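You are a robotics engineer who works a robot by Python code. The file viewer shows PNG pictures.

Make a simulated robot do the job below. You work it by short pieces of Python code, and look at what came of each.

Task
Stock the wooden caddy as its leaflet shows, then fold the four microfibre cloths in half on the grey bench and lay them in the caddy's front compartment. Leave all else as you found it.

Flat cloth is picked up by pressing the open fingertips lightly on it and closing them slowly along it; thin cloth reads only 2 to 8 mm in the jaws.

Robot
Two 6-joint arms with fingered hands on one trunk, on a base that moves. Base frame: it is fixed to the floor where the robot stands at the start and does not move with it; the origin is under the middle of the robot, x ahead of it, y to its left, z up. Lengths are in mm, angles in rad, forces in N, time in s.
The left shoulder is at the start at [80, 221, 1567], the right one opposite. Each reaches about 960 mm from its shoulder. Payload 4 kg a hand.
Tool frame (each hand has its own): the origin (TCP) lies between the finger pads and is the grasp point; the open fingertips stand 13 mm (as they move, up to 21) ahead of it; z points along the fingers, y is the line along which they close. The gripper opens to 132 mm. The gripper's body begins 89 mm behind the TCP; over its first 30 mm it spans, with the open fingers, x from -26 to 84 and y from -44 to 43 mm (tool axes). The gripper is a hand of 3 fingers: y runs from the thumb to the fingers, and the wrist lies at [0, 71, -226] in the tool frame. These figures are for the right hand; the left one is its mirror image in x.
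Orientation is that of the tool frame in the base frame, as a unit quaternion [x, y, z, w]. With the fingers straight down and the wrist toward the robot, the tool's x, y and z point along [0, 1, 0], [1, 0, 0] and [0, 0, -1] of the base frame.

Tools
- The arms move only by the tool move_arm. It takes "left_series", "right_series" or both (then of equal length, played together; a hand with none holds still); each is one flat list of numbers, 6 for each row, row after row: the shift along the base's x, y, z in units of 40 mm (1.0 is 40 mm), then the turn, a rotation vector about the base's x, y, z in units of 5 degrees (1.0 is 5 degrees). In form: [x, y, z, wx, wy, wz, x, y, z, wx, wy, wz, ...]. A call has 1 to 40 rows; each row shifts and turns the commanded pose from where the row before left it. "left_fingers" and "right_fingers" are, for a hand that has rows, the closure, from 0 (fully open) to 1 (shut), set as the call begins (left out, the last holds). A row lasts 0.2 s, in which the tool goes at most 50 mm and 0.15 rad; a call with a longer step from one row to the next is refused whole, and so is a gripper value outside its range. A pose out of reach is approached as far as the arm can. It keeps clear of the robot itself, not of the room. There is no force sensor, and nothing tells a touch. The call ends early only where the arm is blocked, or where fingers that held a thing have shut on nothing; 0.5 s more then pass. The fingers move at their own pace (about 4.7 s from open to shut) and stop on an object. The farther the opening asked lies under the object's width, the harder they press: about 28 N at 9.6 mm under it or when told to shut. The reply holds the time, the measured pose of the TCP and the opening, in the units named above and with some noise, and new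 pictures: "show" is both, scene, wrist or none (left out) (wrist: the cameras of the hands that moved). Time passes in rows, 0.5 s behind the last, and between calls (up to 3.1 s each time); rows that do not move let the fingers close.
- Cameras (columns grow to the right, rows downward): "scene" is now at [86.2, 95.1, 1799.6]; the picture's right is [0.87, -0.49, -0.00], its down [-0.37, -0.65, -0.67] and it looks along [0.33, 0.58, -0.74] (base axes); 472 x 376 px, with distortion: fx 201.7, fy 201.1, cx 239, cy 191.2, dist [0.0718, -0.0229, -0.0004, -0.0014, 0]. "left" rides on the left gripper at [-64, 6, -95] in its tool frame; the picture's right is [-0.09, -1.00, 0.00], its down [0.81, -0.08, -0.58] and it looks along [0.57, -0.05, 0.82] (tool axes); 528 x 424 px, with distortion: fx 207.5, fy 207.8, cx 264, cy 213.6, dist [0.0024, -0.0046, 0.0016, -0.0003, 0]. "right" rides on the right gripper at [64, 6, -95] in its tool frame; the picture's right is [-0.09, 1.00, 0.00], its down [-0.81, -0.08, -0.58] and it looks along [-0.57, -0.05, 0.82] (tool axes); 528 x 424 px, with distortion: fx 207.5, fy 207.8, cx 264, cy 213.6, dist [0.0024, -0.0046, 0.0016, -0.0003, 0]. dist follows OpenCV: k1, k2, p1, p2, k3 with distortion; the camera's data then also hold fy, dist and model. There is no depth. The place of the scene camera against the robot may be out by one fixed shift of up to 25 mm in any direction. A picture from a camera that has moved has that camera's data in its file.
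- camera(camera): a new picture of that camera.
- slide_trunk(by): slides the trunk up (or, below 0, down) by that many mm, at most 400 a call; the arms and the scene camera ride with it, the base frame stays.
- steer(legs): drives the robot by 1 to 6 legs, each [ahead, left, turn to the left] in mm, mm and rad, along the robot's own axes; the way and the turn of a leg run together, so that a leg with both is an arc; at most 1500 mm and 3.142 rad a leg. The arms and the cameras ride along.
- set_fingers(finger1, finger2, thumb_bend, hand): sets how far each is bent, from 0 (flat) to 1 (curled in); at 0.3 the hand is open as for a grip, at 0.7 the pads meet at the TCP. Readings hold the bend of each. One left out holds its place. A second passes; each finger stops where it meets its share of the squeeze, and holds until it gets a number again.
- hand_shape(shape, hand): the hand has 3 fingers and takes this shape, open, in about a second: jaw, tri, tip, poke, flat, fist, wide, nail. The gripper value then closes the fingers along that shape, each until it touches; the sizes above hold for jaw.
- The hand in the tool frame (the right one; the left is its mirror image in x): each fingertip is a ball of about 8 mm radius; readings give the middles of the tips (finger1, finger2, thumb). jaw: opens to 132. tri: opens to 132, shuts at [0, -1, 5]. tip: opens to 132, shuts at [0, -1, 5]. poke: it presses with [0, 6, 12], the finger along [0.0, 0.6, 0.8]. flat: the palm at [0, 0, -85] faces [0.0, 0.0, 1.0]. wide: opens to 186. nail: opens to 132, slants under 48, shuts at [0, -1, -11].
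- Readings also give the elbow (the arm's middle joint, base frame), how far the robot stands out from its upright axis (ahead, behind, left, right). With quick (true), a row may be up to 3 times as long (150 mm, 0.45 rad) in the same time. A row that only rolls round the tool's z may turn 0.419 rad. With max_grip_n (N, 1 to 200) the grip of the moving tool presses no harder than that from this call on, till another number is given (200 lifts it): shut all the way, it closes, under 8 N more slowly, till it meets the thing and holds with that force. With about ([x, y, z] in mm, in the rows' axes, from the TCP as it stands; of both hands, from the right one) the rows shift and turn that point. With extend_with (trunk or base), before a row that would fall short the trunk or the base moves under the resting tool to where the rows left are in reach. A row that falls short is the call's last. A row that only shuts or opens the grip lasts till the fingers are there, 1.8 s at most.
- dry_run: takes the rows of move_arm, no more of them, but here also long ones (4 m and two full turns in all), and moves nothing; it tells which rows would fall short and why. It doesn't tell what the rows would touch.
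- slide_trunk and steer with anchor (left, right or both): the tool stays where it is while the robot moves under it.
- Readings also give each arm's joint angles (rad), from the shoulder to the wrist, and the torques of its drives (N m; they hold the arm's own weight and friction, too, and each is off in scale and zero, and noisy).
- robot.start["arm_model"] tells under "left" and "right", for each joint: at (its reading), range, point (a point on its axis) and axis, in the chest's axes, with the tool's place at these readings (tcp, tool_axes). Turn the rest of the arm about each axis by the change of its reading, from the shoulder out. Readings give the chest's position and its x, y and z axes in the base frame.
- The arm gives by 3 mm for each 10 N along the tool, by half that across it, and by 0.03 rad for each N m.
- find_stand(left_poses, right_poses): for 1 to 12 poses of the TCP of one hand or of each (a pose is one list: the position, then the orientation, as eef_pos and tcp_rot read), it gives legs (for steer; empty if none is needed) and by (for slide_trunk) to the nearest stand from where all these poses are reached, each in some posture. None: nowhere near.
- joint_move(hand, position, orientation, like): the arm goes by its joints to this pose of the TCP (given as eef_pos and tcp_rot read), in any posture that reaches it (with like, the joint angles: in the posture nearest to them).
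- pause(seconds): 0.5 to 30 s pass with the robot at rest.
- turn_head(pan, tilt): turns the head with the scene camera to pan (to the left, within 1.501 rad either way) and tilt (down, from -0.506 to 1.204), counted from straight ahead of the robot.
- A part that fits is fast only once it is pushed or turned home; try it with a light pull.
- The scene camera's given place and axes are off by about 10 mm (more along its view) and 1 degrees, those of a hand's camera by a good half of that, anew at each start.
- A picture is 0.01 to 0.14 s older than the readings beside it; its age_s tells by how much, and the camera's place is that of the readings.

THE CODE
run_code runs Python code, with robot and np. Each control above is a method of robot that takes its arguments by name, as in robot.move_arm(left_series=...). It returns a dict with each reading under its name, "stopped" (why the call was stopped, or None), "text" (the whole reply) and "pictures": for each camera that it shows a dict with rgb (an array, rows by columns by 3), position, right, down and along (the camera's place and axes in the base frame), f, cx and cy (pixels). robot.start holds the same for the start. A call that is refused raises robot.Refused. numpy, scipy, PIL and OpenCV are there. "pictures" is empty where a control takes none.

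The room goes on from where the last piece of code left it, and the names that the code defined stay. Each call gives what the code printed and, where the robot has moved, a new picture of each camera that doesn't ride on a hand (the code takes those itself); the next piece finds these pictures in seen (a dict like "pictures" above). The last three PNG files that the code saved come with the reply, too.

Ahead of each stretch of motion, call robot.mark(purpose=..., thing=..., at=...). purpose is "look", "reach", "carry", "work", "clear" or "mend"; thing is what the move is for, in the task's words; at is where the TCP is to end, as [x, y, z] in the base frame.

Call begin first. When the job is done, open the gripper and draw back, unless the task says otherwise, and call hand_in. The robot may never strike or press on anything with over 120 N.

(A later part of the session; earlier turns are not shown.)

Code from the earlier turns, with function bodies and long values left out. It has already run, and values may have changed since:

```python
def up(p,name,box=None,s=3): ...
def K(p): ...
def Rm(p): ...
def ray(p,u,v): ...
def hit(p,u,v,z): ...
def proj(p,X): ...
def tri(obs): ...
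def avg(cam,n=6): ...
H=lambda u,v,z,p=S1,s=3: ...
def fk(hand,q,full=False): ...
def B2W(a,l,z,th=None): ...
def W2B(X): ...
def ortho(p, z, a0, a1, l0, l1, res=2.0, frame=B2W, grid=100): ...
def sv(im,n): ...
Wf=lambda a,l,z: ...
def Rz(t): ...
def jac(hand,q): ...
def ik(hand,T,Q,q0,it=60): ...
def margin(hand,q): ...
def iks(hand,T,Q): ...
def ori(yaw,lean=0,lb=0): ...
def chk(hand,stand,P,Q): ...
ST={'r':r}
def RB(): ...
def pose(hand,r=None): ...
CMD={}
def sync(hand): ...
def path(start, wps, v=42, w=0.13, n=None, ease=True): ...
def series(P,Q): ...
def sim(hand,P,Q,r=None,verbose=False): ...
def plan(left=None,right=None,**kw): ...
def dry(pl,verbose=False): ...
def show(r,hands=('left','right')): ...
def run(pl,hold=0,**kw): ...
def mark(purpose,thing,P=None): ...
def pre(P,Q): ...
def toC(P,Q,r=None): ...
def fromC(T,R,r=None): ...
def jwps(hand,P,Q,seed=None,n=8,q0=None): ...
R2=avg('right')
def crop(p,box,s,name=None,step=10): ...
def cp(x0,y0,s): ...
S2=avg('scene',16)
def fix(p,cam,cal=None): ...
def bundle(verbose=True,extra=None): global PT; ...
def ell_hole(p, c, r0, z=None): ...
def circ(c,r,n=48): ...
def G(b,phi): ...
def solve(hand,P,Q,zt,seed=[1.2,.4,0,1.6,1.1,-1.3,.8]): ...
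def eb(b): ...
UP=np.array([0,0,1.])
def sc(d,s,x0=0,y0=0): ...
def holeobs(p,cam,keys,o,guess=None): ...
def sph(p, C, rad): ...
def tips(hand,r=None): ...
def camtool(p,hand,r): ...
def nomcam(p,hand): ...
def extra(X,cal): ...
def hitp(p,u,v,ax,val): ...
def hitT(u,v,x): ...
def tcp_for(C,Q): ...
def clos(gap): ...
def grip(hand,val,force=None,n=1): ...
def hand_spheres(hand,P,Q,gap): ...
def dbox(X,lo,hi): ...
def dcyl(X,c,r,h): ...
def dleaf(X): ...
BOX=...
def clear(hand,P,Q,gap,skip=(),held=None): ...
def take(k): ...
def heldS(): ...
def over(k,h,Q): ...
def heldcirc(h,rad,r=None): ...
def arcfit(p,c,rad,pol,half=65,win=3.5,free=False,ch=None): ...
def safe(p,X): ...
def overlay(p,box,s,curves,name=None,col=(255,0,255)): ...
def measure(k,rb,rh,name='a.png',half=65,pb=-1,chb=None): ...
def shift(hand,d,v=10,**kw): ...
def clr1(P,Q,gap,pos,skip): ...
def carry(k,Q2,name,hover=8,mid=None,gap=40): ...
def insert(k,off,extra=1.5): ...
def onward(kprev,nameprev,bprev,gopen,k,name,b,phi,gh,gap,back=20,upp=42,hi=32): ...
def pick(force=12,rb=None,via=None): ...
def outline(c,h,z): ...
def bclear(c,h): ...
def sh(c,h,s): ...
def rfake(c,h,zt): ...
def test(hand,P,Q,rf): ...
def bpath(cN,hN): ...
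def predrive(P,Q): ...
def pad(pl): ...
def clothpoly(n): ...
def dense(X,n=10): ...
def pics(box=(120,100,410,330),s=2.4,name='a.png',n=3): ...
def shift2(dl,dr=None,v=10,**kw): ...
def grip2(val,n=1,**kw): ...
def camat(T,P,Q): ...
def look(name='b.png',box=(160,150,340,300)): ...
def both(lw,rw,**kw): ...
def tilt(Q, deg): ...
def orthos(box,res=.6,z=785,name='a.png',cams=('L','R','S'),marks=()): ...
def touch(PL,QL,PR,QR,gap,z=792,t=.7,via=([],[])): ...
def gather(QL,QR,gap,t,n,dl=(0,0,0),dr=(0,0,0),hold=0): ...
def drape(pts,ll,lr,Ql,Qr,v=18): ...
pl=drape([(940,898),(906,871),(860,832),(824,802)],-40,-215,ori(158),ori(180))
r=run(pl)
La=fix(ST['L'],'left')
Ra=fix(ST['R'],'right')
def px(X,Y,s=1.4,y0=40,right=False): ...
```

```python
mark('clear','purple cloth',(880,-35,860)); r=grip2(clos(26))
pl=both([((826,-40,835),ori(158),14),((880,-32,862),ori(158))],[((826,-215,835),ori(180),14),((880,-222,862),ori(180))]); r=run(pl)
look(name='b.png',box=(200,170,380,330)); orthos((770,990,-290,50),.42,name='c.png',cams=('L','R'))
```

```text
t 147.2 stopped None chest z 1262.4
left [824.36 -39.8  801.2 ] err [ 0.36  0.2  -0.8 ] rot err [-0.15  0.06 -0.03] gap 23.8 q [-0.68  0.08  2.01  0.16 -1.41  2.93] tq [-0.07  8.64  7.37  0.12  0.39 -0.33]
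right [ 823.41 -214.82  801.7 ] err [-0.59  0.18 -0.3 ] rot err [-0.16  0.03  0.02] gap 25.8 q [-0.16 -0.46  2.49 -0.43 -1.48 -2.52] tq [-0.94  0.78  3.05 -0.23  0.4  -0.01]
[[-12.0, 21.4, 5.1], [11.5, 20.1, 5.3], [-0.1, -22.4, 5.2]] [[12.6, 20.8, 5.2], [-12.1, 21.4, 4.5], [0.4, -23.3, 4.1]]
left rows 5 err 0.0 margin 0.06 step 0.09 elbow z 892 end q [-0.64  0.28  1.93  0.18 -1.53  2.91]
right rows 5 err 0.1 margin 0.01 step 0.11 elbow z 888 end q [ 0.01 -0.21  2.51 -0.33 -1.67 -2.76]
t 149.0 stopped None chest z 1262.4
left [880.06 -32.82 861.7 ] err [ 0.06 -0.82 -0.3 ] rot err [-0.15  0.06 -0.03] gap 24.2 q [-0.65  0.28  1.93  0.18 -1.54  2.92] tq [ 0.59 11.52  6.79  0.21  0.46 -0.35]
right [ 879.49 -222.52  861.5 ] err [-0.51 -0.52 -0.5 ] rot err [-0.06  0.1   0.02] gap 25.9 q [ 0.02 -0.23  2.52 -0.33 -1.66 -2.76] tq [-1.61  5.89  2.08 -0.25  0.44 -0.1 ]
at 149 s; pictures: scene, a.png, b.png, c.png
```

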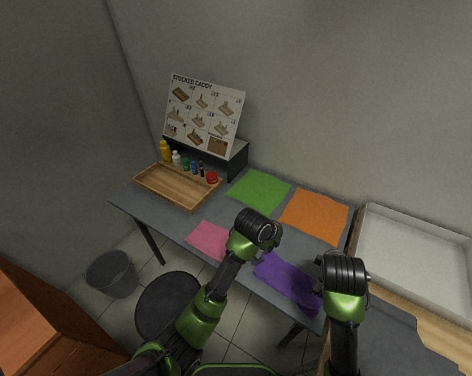

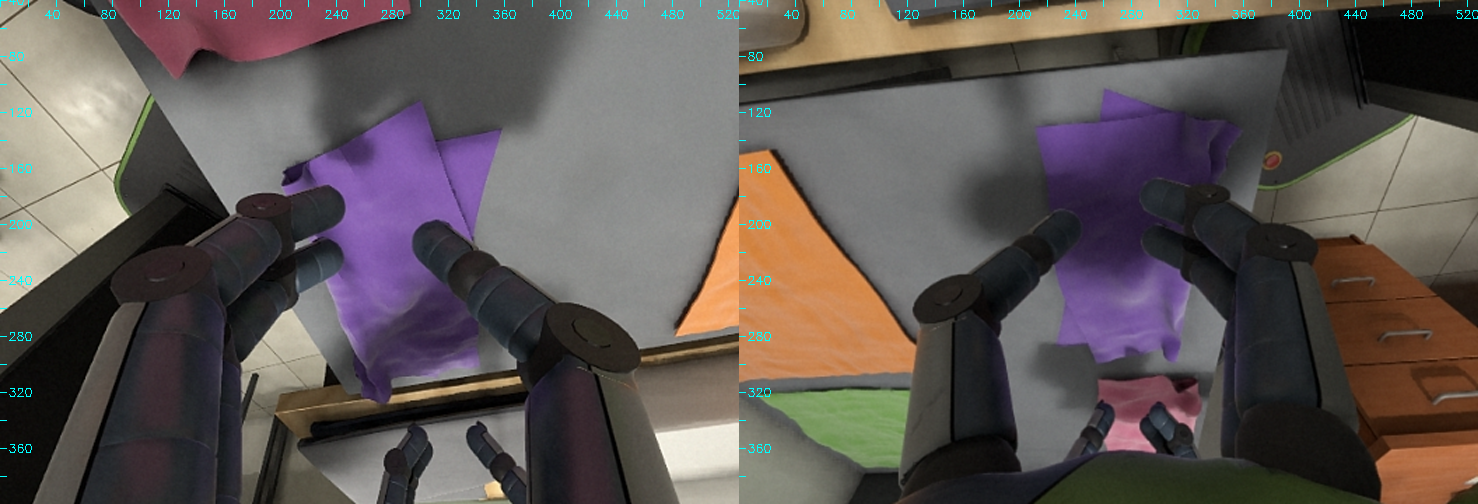

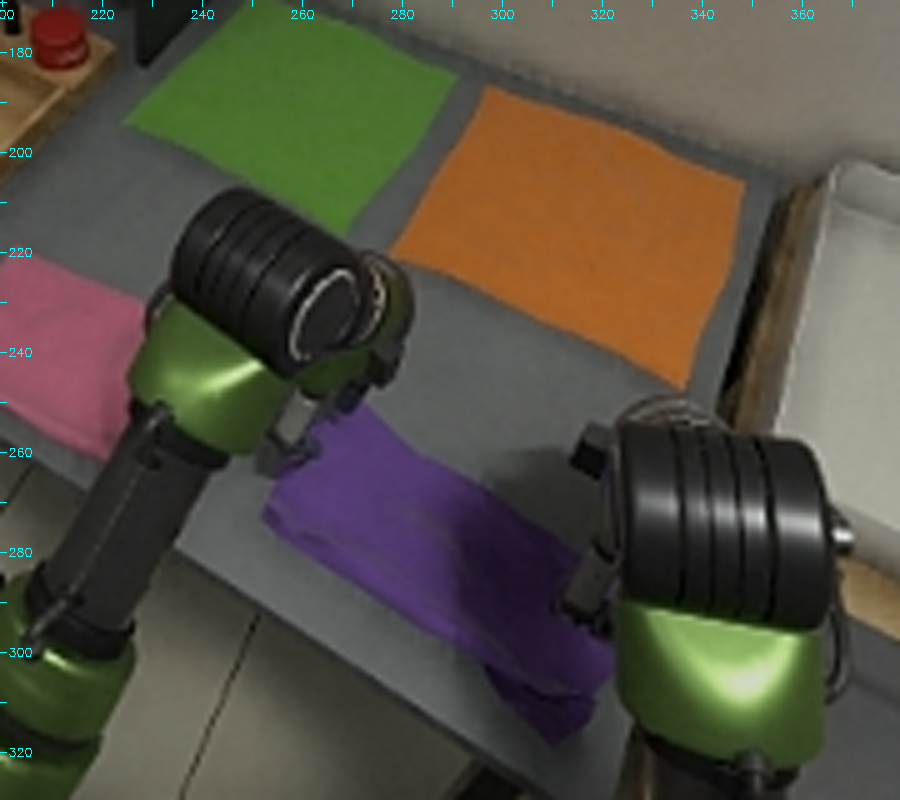

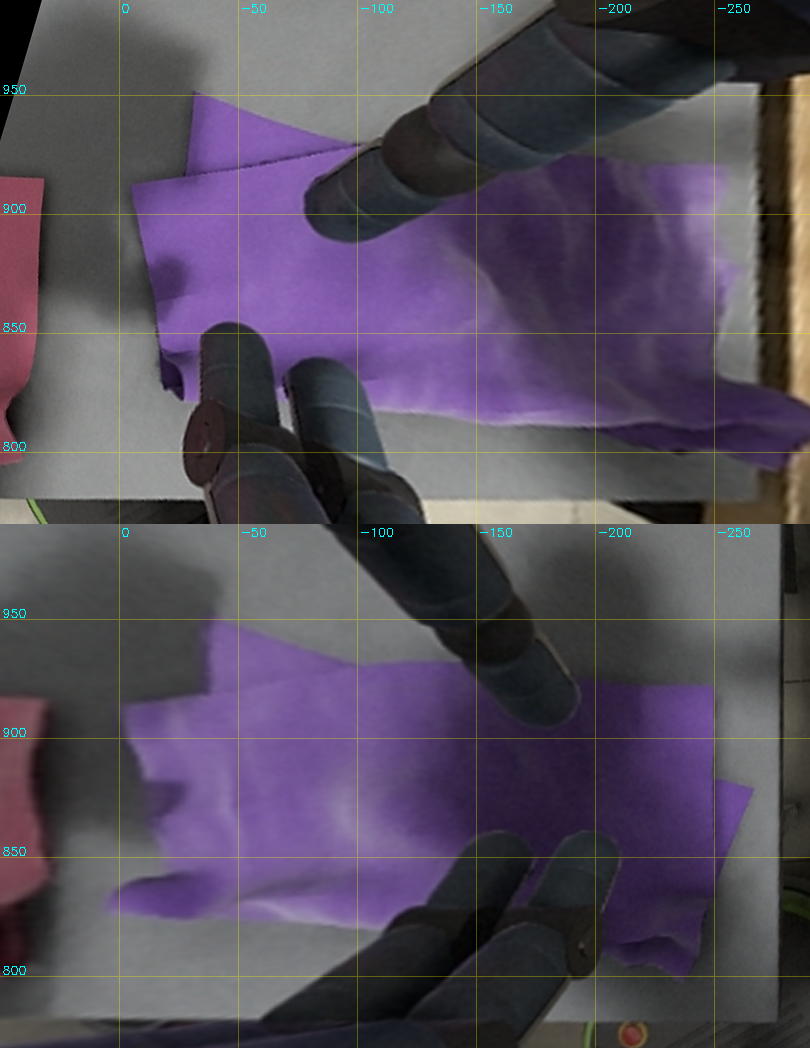

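```python
def thumbpose(C,Q,gap): return np.array(C,float)-Q@np.array([0,-(gap/2+9.3),4.2])
QLt=tilt(ori(158),15);QRt=tilt(ori(176),15); g=42
CL=np.array([901,-17,789.]);CR=np.array([873,-258,789.])
pl=both([(thumbpose(CL+[0,0,22],QLt,g),QLt,25),(thumbpose(CL+[0,0,9],QLt,g),QLt,10)],[(thumbpose(CR+[0,0,22],QRt,g),QRt,25),(thumbpose(CR+[0,0,9],QRt,g),QRt,10)])
for h,C,Q in(('left',CL,QLt),('right',CR,QRt)):
    for d in (0,40,80): print(test(h,thumbpose(C+[d,0,0],Q,g),Q,ST['r']))
clear('right',*pl['right'],g)
```

```text
left rows 5 err 0.1 margin 0.09 step 0.09 elbow z 914 end q [-0.62  0.36  1.68  0.13 -1.62  2.87]
right rows 5 err 0.0 margin 0.05 step 0.07 elbow z 888 end q [ 0.18 -0.26  2.41 -0.18 -1.75 -2.78]
l e0 m0.13 [-0.62  0.35  1.67  0.13 -1.6   2.87] el[542.  24. 924.]
l e0 m0.14 [-0.61  0.45  1.51  0.13 -1.54  2.86] el[576.  23. 942.]
l e0 m0.16 [-0.61  0.56  1.33  0.13 -1.47  2.84] el[610.  21. 966.]
r e0 m0.17 [ 0.18 -0.28  2.39 -0.18 -1.72 -2.78] el[ 543. -364.  891.]
r e0 m0.18 [ 0.23 -0.17  2.3  -0.16 -1.72 -2.82] el[ 580. -349.  886.]
r e0 m0.15 [ 0.27 -0.07  2.2  -0.15 -1.72 -2.85] el[ 617. -338.  886.]
{'bench': (6, 5, 'finger'), 'wood': (12, 5, 'finger')}
at 149 s; pictures: none, as the robot has not moved
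```

```python
mark('mend','purple cloth: square up the halves',thumbpose(CL+[38,0,0],QLt,g))
pl=both([(thumbpose(CL+[0,0,16],QLt,g),QLt,25),(thumbpose(CL+[0,0,.5],QLt,g),QLt,6)],[(thumbpose(CR+[0,0,16],QRt,g),QRt,25),(thumbpose(CR+[0,0,.5],QRt,g),QRt,6)])
r=run(pl,left_fingers=clos(g),right_fingers=clos(g)); print(tips('left'),tips('right'))
pics(box=(120,90,420,330),s=2.3)
```

```text
left rows 7 err 0.1 margin 0.09 step 0.09 elbow z 914 end q [-0.62  0.35  1.67  0.13 -1.6   2.87]
right rows 7 err 0.1 margin 0.05 step 0.06 elbow z 888 end q [ 0.18 -0.27  2.4  -0.18 -1.72 -2.78]
t 150.8 stopped None chest z 1262.6
left [875.99  -7.06 802.1 ] err [ 1.11 -0.62  0.7 ] rot err [ 0.05 -0.16 -0.03] gap 41.0 q [-0.63  0.35  1.67  0.12 -1.6   2.88] tq [-0.28 10.47  5.89  0.35 -0.08 -0.25]
right [ 844.86 -255.55  802.3 ] err [-0.03  0.49  0.9 ] rot err [-0.16 -0.3  -0.19] gap 41.8 q [ 0.18 -0.28  2.41 -0.18 -1.71 -2.78] tq [-1.49  2.41  1.92  0.15  0.1   0.  ]
[[853.01  14.96 804.18]
 [844.59  -7.41 804.39]
 [900.23 -17.61 791.36]] [[ 814.79 -264.97  804.12]
 [ 816.4  -241.03  805.13]
 [ 871.45 -258.02  791.37]]
at 151 s; pictures: scene, a.png
```

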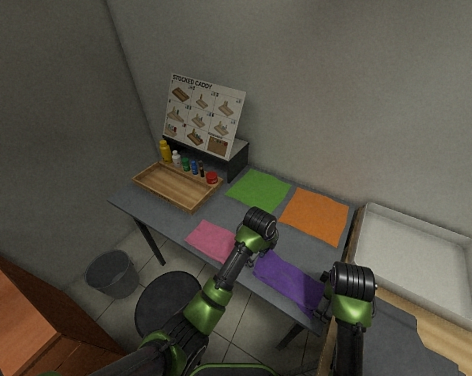

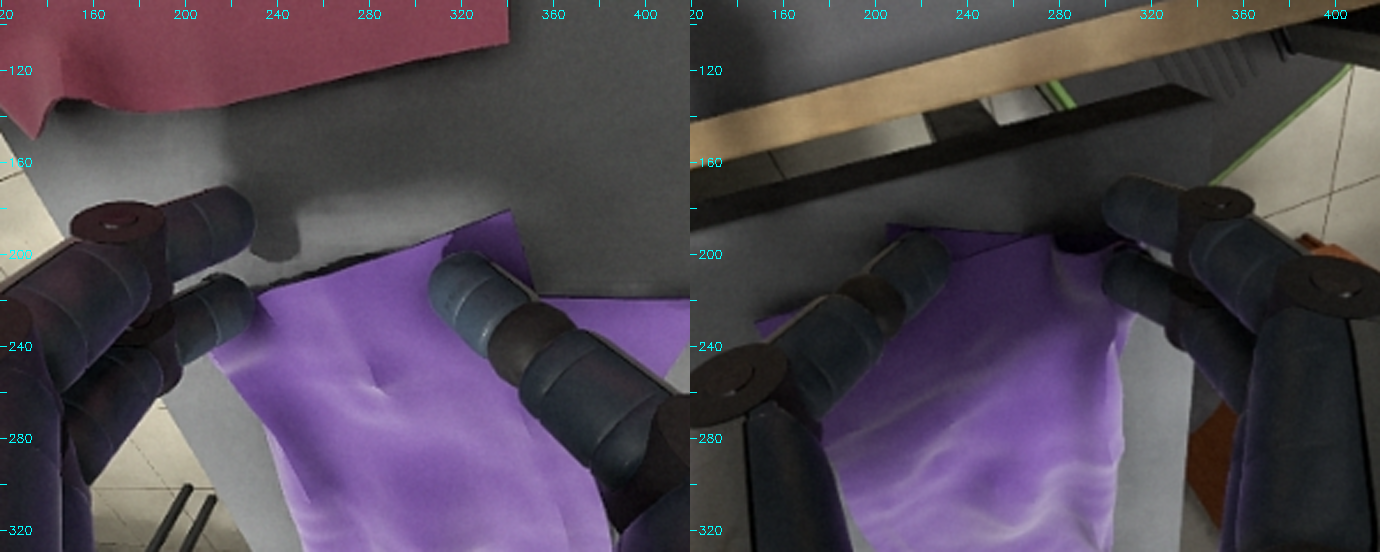

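```python
r=shift2([38,0,-.5],[50,1,-.5],v=7); print(tips('left'),tips('right'))
pics(box=(60,60,470,360),s=1.7); orthos((770,1010,-290,50),.45,name='c.png',cams=('L','R'))
```

```text
t 153.0 stopped None chest z 1262.5
left [911.62  -6.85 802.7 ] err [-1.25 -0.41  1.8 ] rot err [-0.1  -0.1  -0.01] gap 41.4 q [-0.62  0.45  1.52  0.13 -1.55  2.86] tq [ 1.06 14.01  5.   -0.12  1.33 -0.53]
right [ 892.42 -254.74  802.3 ] err [-2.47  0.29  1.4 ] rot err [-0.22 -0.2  -0.18] gap 42.6 q [ 0.24 -0.15  2.29 -0.16 -1.73 -2.83] tq [-0.57  7.46  1.68 -0.18  1.01  0.04]
[[888.64  15.17 804.75]
 [880.23  -7.2  805.03]
 [937.5  -17.22 791.57]] [[ 862.35 -264.17  804.18]
 [ 863.97 -240.22  805.16]
 [ 920.79 -256.85  790.55]]
at 153 s; pictures: scene, a.png, c.png
```

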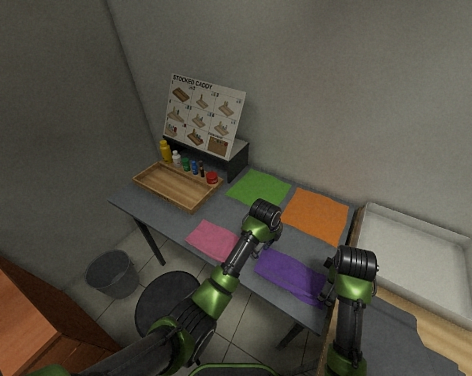

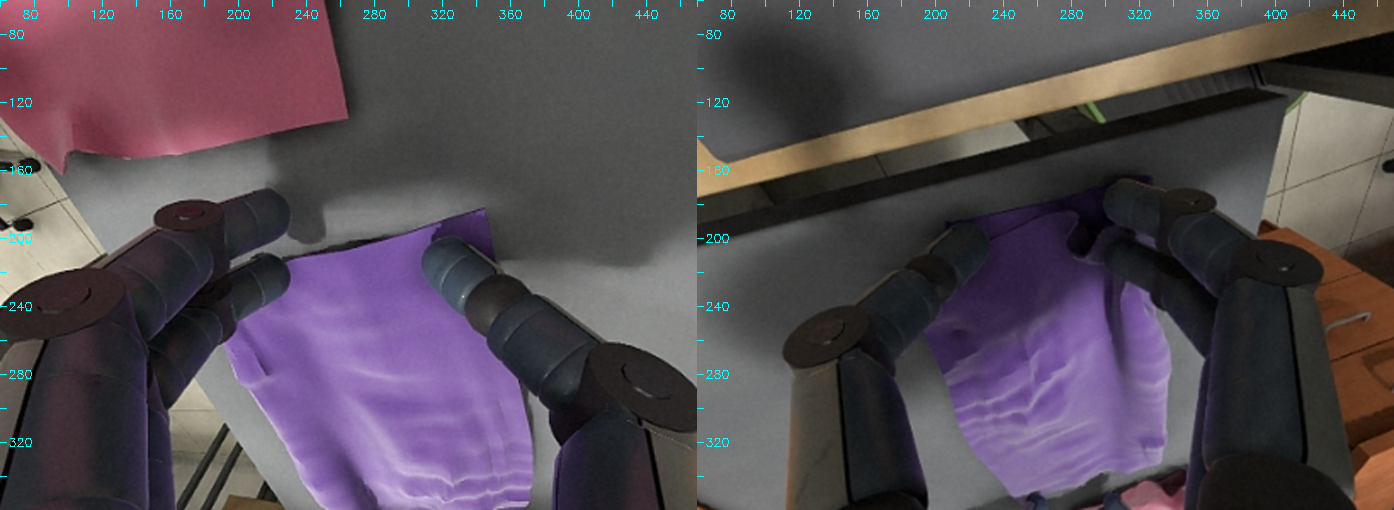

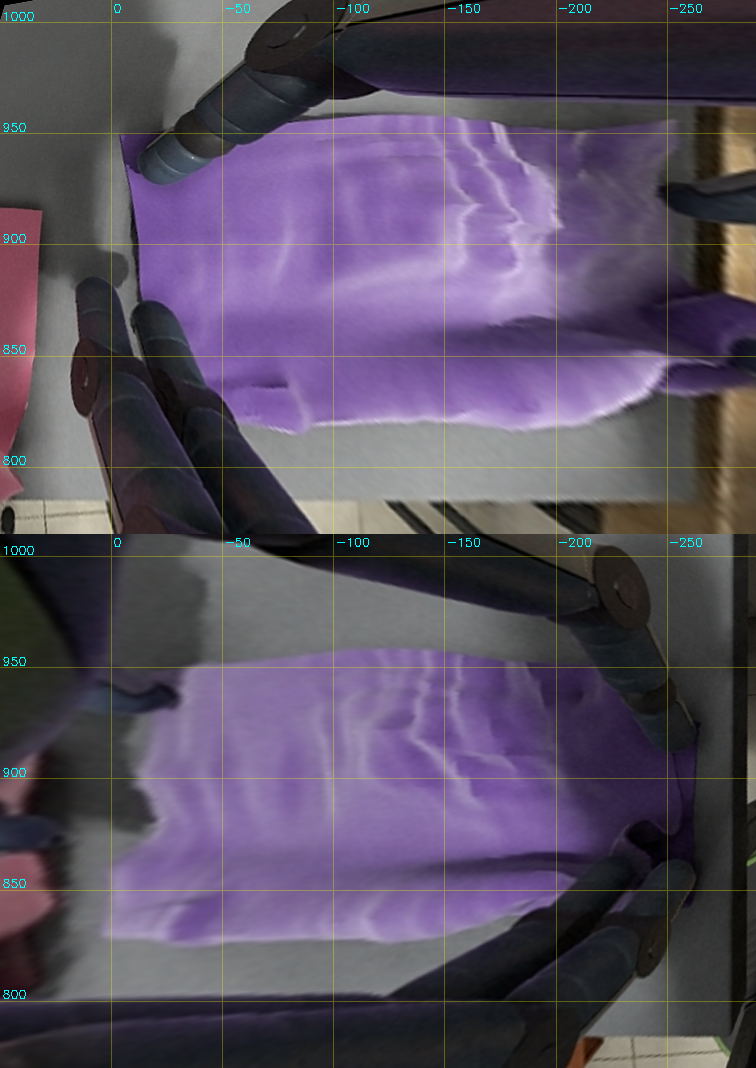

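```python
P0l,P0r=CMD['left'][0],CMD['right'][0]
pl=plan(left=[(P0l+[0,0,.01],QLt,6)],right=[(P0r+[26,2,0],QRt,7)],ease=False); r=run(pl)
P0r=CMD['right'][0]
mark('clear','purple cloth',P0l+[60,0,60])
pl=both([(P0l+[0,0,22],QLt,12),((985,-25,865),ori(160))],[(P0r+[0,0,22],QRt,12),((985,-222,865),ori(178))]); r=run(pl)
look(name='b.png',box=(200,170,380,330)); orthos((770,1010,-290,50),.45,name='c.png',cams=('L','R'))
```

```text
t 154.3 stopped None chest z 1262.4
left [912.15  -6.64 802.8 ] err [-0.72 -0.2   1.89] rot err [-0.21 -0.15 -0.08] gap 42.1 q [-0.62  0.45  1.52  0.13 -1.55  2.86] tq [ 0.39 13.33  5.56 -0.08  1.26 -0.48]
right [ 918.64 -253.38  802.7 ] err [-2.25 -0.34  1.8 ] rot err [-0.13 -0.13 -0.26] gap 42.2 q [ 0.26 -0.08  2.22 -0.15 -1.73 -2.85] tq [-0.82  9.77  1.34 -0.19  1.   -0.02]
left rows 5 err 0.2 margin 0.11 step 0.10 elbow z 942 end q [-0.61  0.54  1.53  0.18 -1.39  2.89]
right rows 5 err 0.0 margin 0.15 step 0.07 elbow z 886 end q [ 0.16  0.04  2.26 -0.26 -1.65 -2.84]
t 156.2 stopped None chest z 1262.4
left [986.03 -25.56 864.  ] err [ 1.03 -0.56 -1.  ] rot err [ 0.06  0.15 -0.09] gap 41.4 q [-0.62  0.53  1.54  0.17 -1.4   2.9 ] tq [-0.42 16.39  7.24  0.04  0.45 -0.36]
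right [ 984.91 -222.32  864.3 ] err [-0.09 -0.32 -0.7 ] rot err [ 0.1   0.06 -0.14] gap 42.1 q [ 0.17  0.04  2.28 -0.26 -1.65 -2.85] tq [-0.5  11.33  2.18 -0.01  0.44 -0.11]
at 156 s; pictures: scene, a.png, b.png, c.png
```

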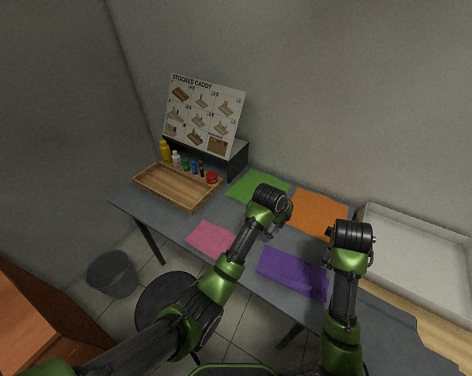

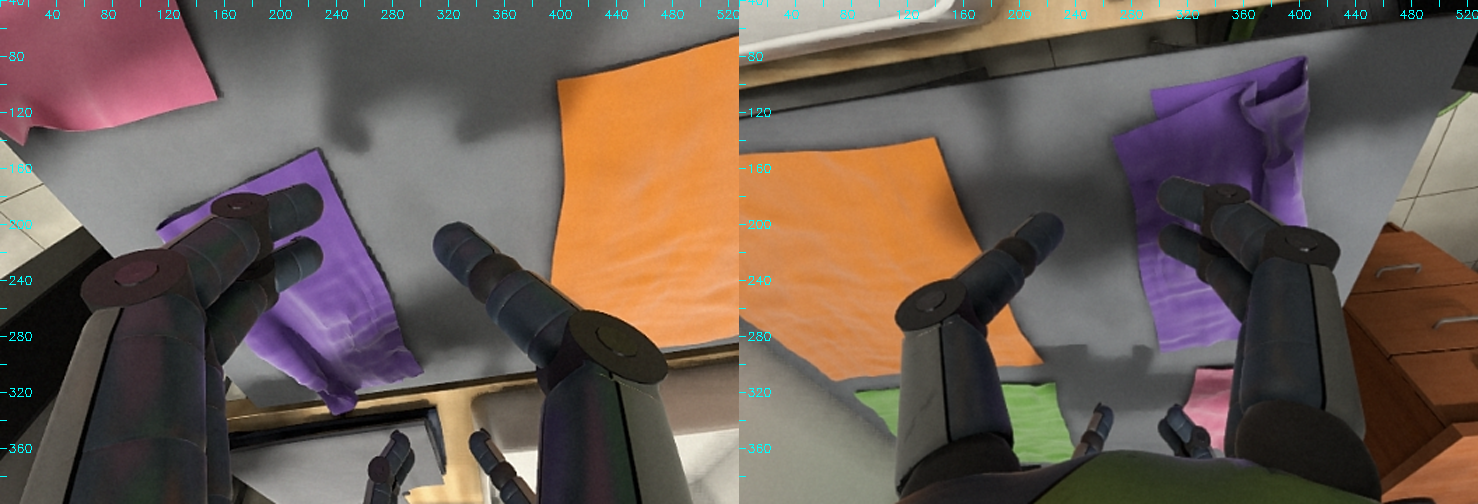

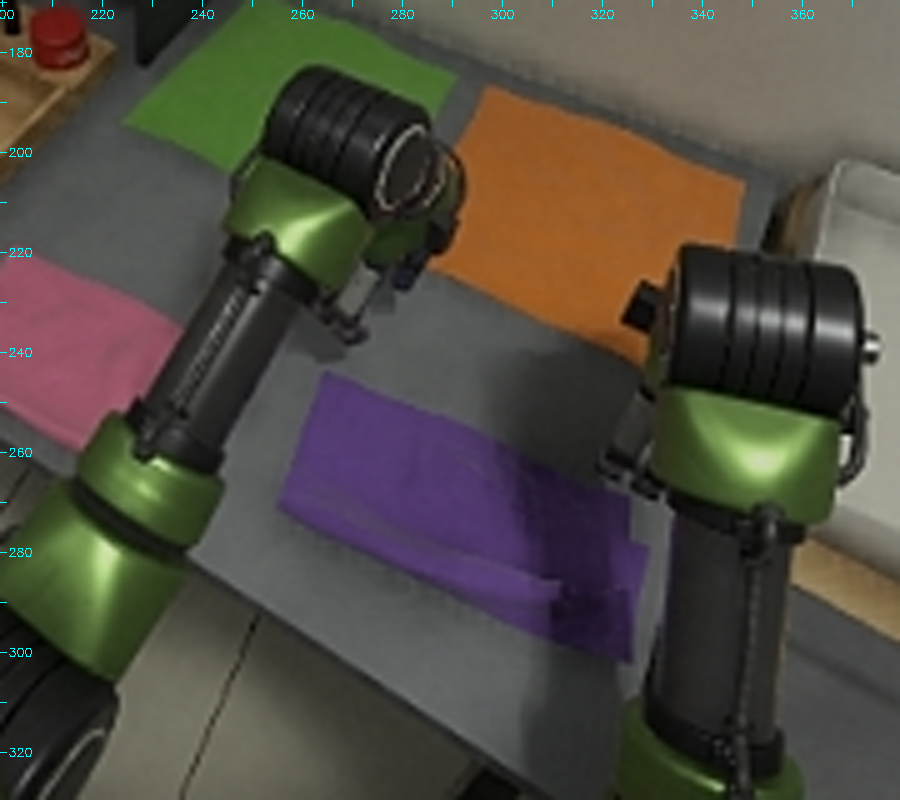

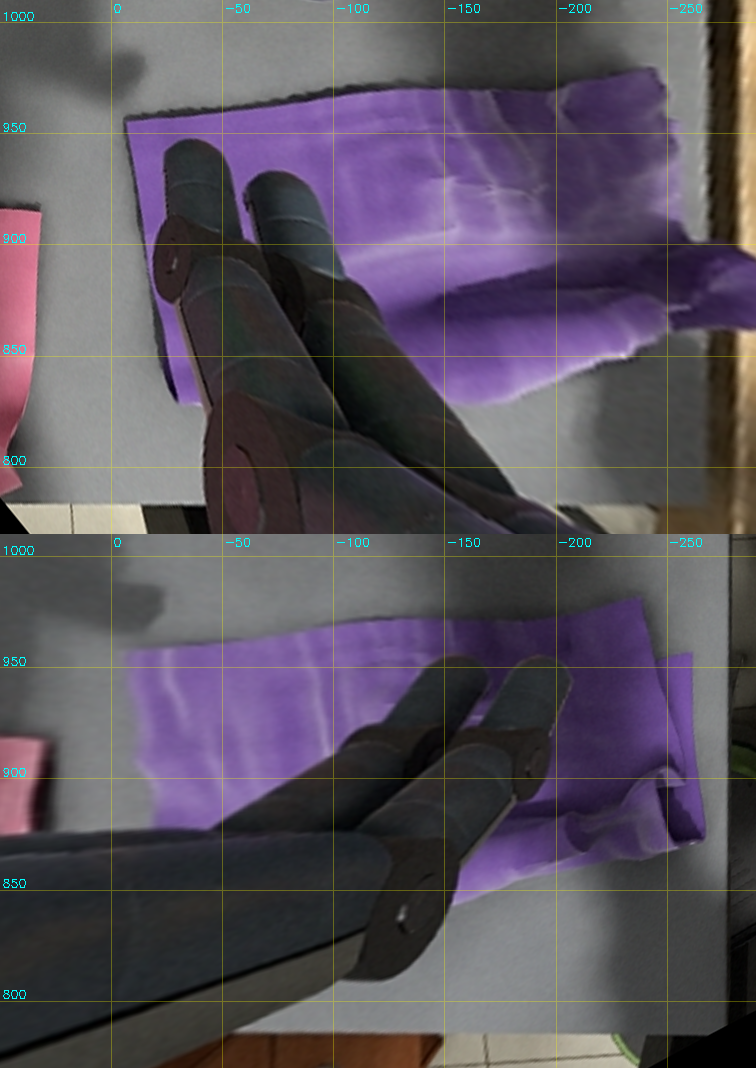

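```python
def fingerpose(C,Q,gap): return np.array(C,float)-Q@np.array([0,gap/2+8.3,4.9])
g=46; QLf=tilt(ori(163),-14);QRf=tilt(ori(180),-14)
CL=np.array([1101,-30,788.8]);CR=np.array([1104,-227,788.8])
dz=27
pl=both([(fingerpose(CL+[0,0,14+dz],QLf,g),QLf,35)],[(fingerpose(CR+[0,0,14+dz],QRf,g),QRf,35)])
mark('reach','orange cloth',fingerpose(CL,QLf,g))
r=run(pl,left_fingers=clos(g),right_fingers=clos(g))
r=robot.slide_trunk(by=-dz); ST['r']=r
for h in CMD: CMD[h]=(CMD[h][0]-dz*UP,CMD[h][1])
show(r)
pl=both([(fingerpose(CL,QLf,g),QLf,6)],[(fingerpose(CR,QRf,g),QRf,6)],ease=False); r=run(pl); print(tips('left'),tips('right'))
pics(box=(60,60,470,360),s=1.7); clear('right',*pl['right'],g)
```

```text
left rows 6 err 0.0 margin 0.11 step 0.13 elbow z 959 end q [-0.6   0.78  0.97  0.26 -0.83  2.83]
right rows 6 err 0.2 margin 0.11 step 0.09 elbow z 889 end q [ 0.26  0.19  1.92 -0.24 -1.2  -2.89]
t 157.9 stopped None chest z 1262.4
left [1129.19  -39.37  840.6 ] err [ 0.28 -0.84 -1.53] rot err [0.05 0.16 0.2 ] gap 45.1 q [-0.61  0.77  0.98  0.24 -0.84  2.85] tq [-0.23 20.49  8.43  0.12  0.64 -0.34]
right [1132.89 -227.54  841.6 ] err [-0.29 -0.54 -0.53] rot err [0.08 0.04 0.04] gap 45.8 q [ 0.27  0.18  1.94 -0.23 -1.2  -2.9 ] tq [-1.2  16.6   3.34 -0.08  0.61 -0.02]
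t 159.1 stopped None chest z 1236.2
left [1129.5   -39.17  813.4 ] err [ 0.59 -0.64 -1.73] rot err [0.05 0.16 0.2 ] gap 45.1 q [-0.61  0.77  0.97  0.24 -0.83  2.84] tq [ 0.53 21.19  7.83  0.26  0.63 -0.37]
right [1132.74 -227.15  814.2 ] err [-0.45 -0.15 -0.93] rot err [0.08 0.04 0.04] gap 45.8 q [ 0.27  0.18  1.93 -0.23 -1.19 -2.89] tq [-1.1  16.52  3.65  0.03  0.68 -0.01]
left rows 3 err 0.0 margin 0.17 step 0.01 elbow z 994 end q [-0.6   0.77  0.94  0.27 -0.8   2.82]
right rows 3 err 0.0 margin 0.11 step 0.01 elbow z 873 end q [ 0.26  0.17  1.9  -0.25 -1.16 -2.88]
t 160.2 stopped None chest z 1236.3
left [1129.66  -38.81  801.9 ] err [ 0.75 -0.27  0.77] rot err [0.16 0.21 0.21] gap 45.4 q [-0.61  0.78  0.94  0.25 -0.8   2.83] tq [ 0.01 18.9   6.26  0.06  0.34 -0.32]
right [1132.36 -227.52  801.5 ] err [-0.83 -0.52  0.37] rot err [0.08 0.04 0.04] gap 45.8 q [ 0.27  0.17  1.91 -0.24 -1.16 -2.88] tq [-1.47 14.84  1.62  0.21  0.34  0.03]
[[1106.18  -19.59  789.81]
 [1098.19  -41.62  789.56]
 [1160.04  -47.98  805.55]] [[1103.63 -240.52  789.39]
 [1103.62 -215.63  789.43]
 [1163.91 -227.51  805.12]]
{'bench': (-3, 3, 'finger'), 'wood': (3, 3, 'arm'), 'tray': (20, 3, 'hand')}
at 160 s; pictures: scene, a.png
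```

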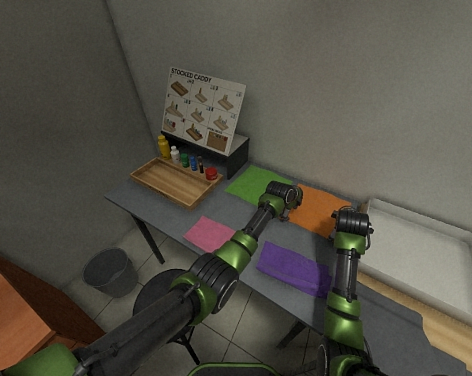

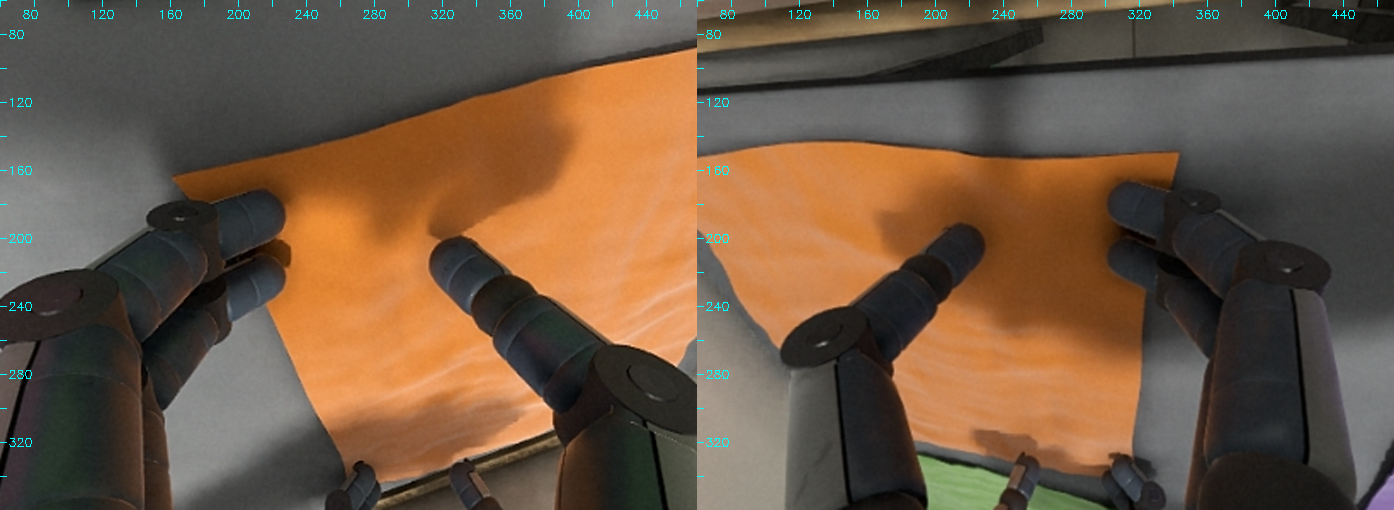

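```python
X,e=tri([(fix(R2,'right'),597/2,661/2),(fix(S2,'scene'),822/3,963/3)]); print(W2B(X),e)
X,e=tri([(fix(R2,'right'),608/2,644/2),(fix(S2,'scene'),843/3,942/3)]); print('garment',W2B(X),e)
print(W2B(r['right_elbow']))
for d in (0,-30,-60,-95): print(test('right',CMD['right'][0]+[d,0,0],QRf,ST['r']))
S=fix(avg('scene',4),'scene')
overlay(S,(280,250,420,376),6,[sph(S,W2B(r['right_elbow']),60)],'a.png');
```

```text
[ 672.53 -294.56  770.4 ] [4.73 4.73]
garment [ 701.57 -315.14  799.44] [3.9 3.9]
[ 700.64 -312.15  873.  ]
r e0 m0.12 [ 0.26  0.17  1.9  -0.24 -1.16 -2.88] el[ 703. -313.  873.]
r e0 m0.14 [ 0.24  0.1   1.99 -0.26 -1.18 -2.86] el[ 678. -319.  867.]
r e0 m0.15 [ 0.22  0.03  2.07 -0.28 -1.2  -2.85] el[ 652. -326.  862.]
r e0 m0.18 [ 0.18 -0.05  2.17 -0.31 -1.21 -2.82] el[ 621. -335.  859.]
at 160 s; pictures: a.png
```

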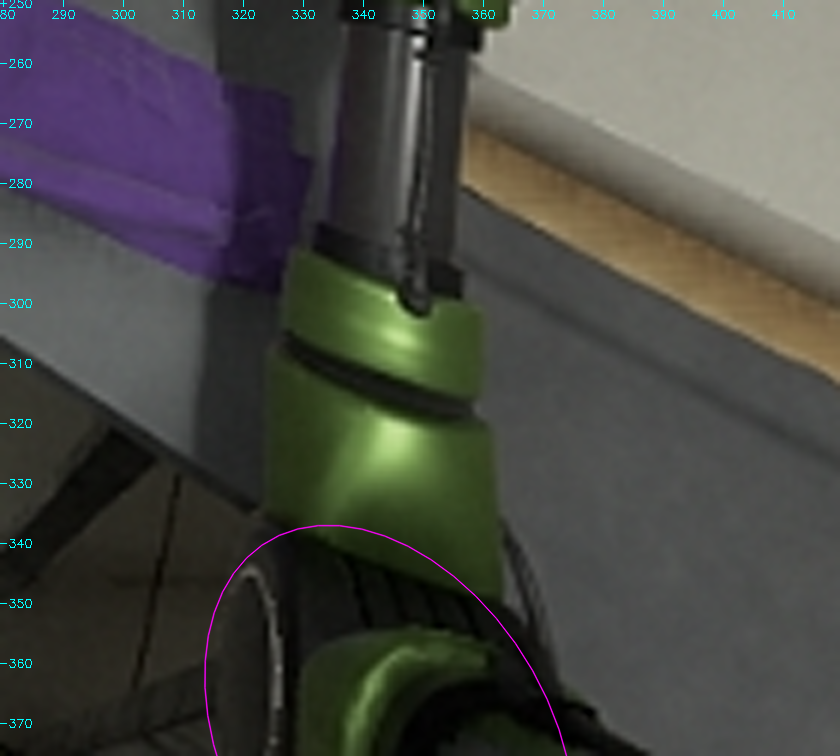

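```python
BOX['wood']=([672,-2000,740],[1370,-292,797])
mark('work','slide the orange cloth nearer',CMD['left'][0]+[-97,0,0])
r=shift2([-97,0,-.3],[-97,0,-.6],v=14)
P0l,P0r=CMD['left'][0],CMD['right'][0]
QLo=ori(165);QRo=ori(180)
mark('reach','orange cloth',(1119,-38,793))
pl=both([(P0l+[2,0,16],QLf,12),((1112,-38,832),QLo)],[(P0r+[2,0,16],QRf,12),((1118,-222,832),QRo)]); r=run(pl)
look(name='b.png',box=(200,150,380,310)); orthos((960,1280,-290,50),.55,name='c.png',cams=('L','R'),marks=[*tips('left'),*tips('right')])
```

```text
t 162.3 stopped None chest z 1236.3
left [1034.38  -38.5   802.2 ] err [2.47 0.03 1.37] rot err [ 0.15 -0.04  0.22] gap 45.1 q [-0.62  0.47  1.46  0.2  -1.01  2.91] tq [ 0.28 12.1   5.48  0.03 -0.65 -0.23]
right [1038.12 -227.35  801.8 ] err [ 1.93 -0.35  1.27] rot err [ 0.13 -0.22 -0.12] gap 46.7 q [ 0.19 -0.06  2.18 -0.3  -1.21 -2.82] tq [-1.7   5.67  0.99  0.3  -0.59 -0.05]
left rows 5 err 0.1 margin 0.06 step 0.31 elbow z 919 end q [-0.62  0.93  0.8   0.13 -1.04  2.94]
right rows 5 err 0.1 margin 0.08 step 0.17 elbow z 859 end q [ 0.27  0.33  1.86 -0.17 -1.5  -2.93]
t 163.9 stopped None chest z 1236.2
left [1112.43  -38.3   831.3 ] err [ 0.43 -0.3  -0.7 ] rot err [ 0.    0.26 -0.05] gap 45.6 q [-0.63  0.93  0.81  0.13 -1.04  2.95] tq [ 0.1  22.94  7.62  0.16  0.46 -0.42]
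right [1117.2  -222.25  831.4 ] err [-0.8  -0.25 -0.6 ] rot err [-0.03 -0.16 -0.08] gap 46.2 q [ 0.28  0.32  1.87 -0.17 -1.5  -2.93] tq [-1.   20.84  2.27  0.05  0.4  -0.09]
at 164 s; pictures: scene, a.png, b.png, c.png
```

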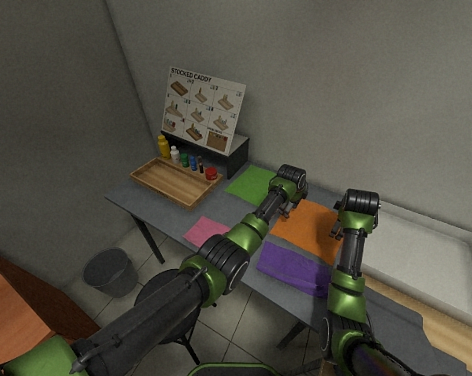

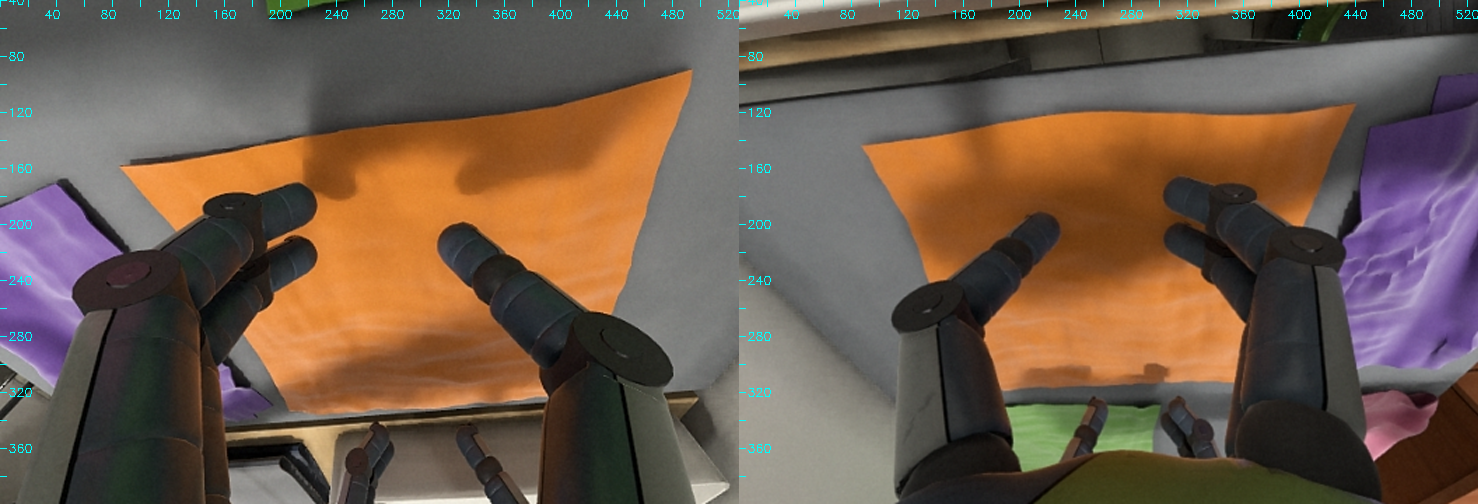

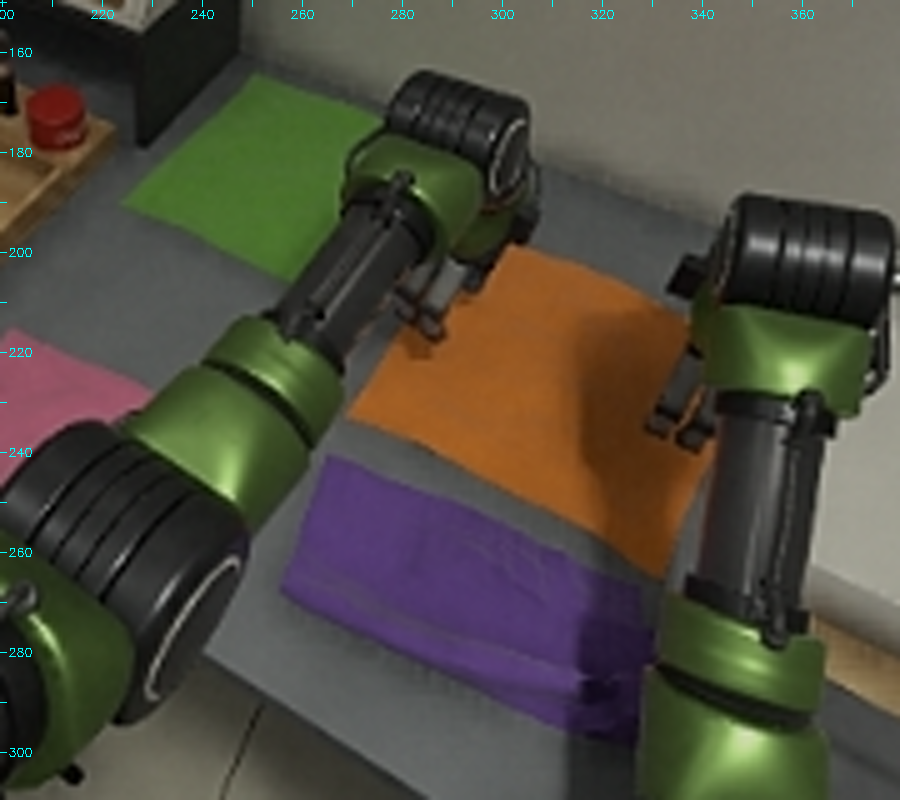

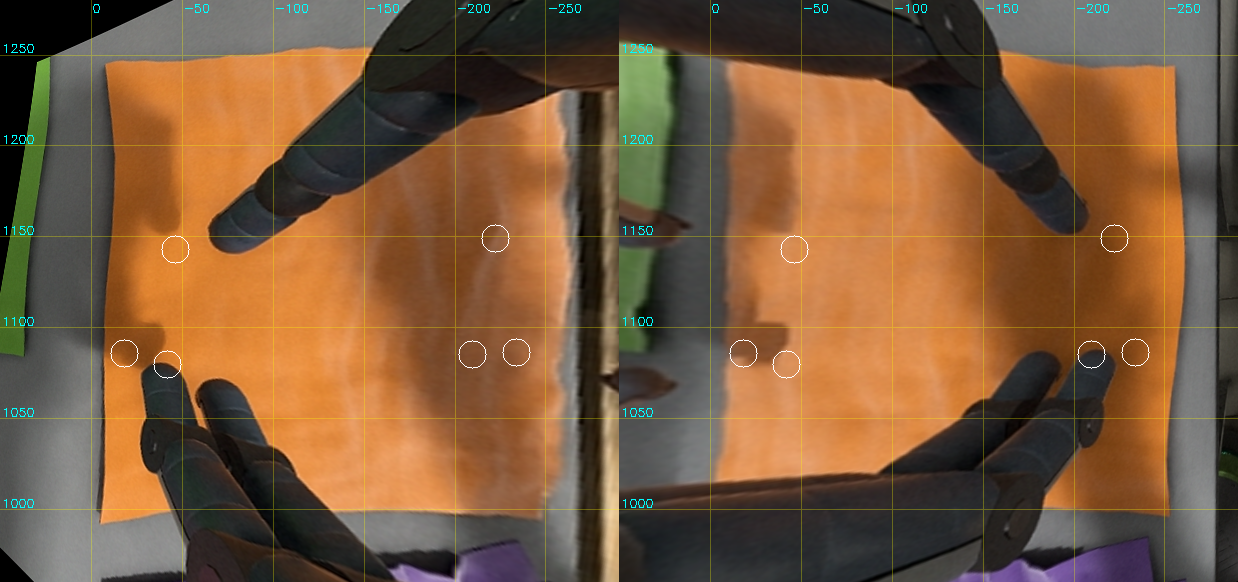

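```python
r=touch((1122,-42),QLo,(1123,-228),QRo,46,z=792.4,t=1.1); print(tips('left'),tips('right'))
mark('work','fold the orange cloth',(1122,-42,793))
r=grip2(1.0,max_grip_n=200)
pics(box=(0,60,528,360),s=1.4)
sv(np.hstack([crop(ST['L'],(150,120,370,300),3.3),crop(ST['R'],(150,120,370,300),3.3)]),'b.png')
orthos((960,1280,-290,50),.55,name='c.png',cams=('L','R'),marks=[*tips('left'),*tips('right')])
```

```text
left rows 5 err 0.1 margin 0.06 step 0.15 elbow z 1042 end q [-0.63  1.03  0.48  0.14 -0.85  2.91]
right rows 5 err 0.1 margin 0.07 step 0.04 elbow z 888 end q [ 0.29  0.3   1.77 -0.16 -1.41 -2.92]
t 165.5 stopped None chest z 1236.3
left [1124.09  -42.82  794.8 ] err [ 2.09 -0.82  2.4 ] rot err [-0.02 -0.3  -0.05] gap 45.9 q [-0.64  1.04  0.47  0.14 -0.84  2.92] tq [-0.02 19.3   5.11  0.02  0.22 -0.35]
right [1123.29 -228.06  794.8 ] err [ 0.29 -0.06  2.4 ] rot err [ 0.13 -0.47  0.02] gap 46.7 q [ 0.3   0.29  1.79 -0.15 -1.41 -2.93] tq [-1.54 14.16  0.97  0.   -0.14 -0.09]
[[1095.85  -23.21  789.87]
 [1091.07  -46.78  790.82]
 [1154.65  -51.04  790.35]] [[1092.24 -239.85  789.82]
 [1091.14 -215.46  790.49]
 [1154.74 -228.04  790.35]]
t 169.0 stopped None chest z 1236.3
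left [1124.48  -43.43  794.5 ] err [ 2.48 -1.43  2.1 ] rot err [-0.27 -0.29 -0.05] gap 2.6 q [-0.64  1.04  0.47  0.14 -0.84  2.92] tq [ 0.93 19.48  5.26 -0.28  0.12 -0.46]
right [1123.34 -228.19  793.8 ] err [ 0.34 -0.19  1.4 ] rot err [ 0.17 -0.31  0.02] gap 7.7 q [ 0.3   0.29  1.78 -0.15 -1.41 -2.93] tq [-1.13 15.4   2.53  0.01 -0.01 -0.07]
[[-11.5, 12.0, 1.5], [11.6, 3.1, 4.6], [-0.3, -3.3, 1.9]] [[11.6, 3.4, 0.6], [-12.1, -1.1, 3.8], [-0.2, -8.9, -1.2]]
at 169 s; pictures: scene, a.png, b.png, c.png
```

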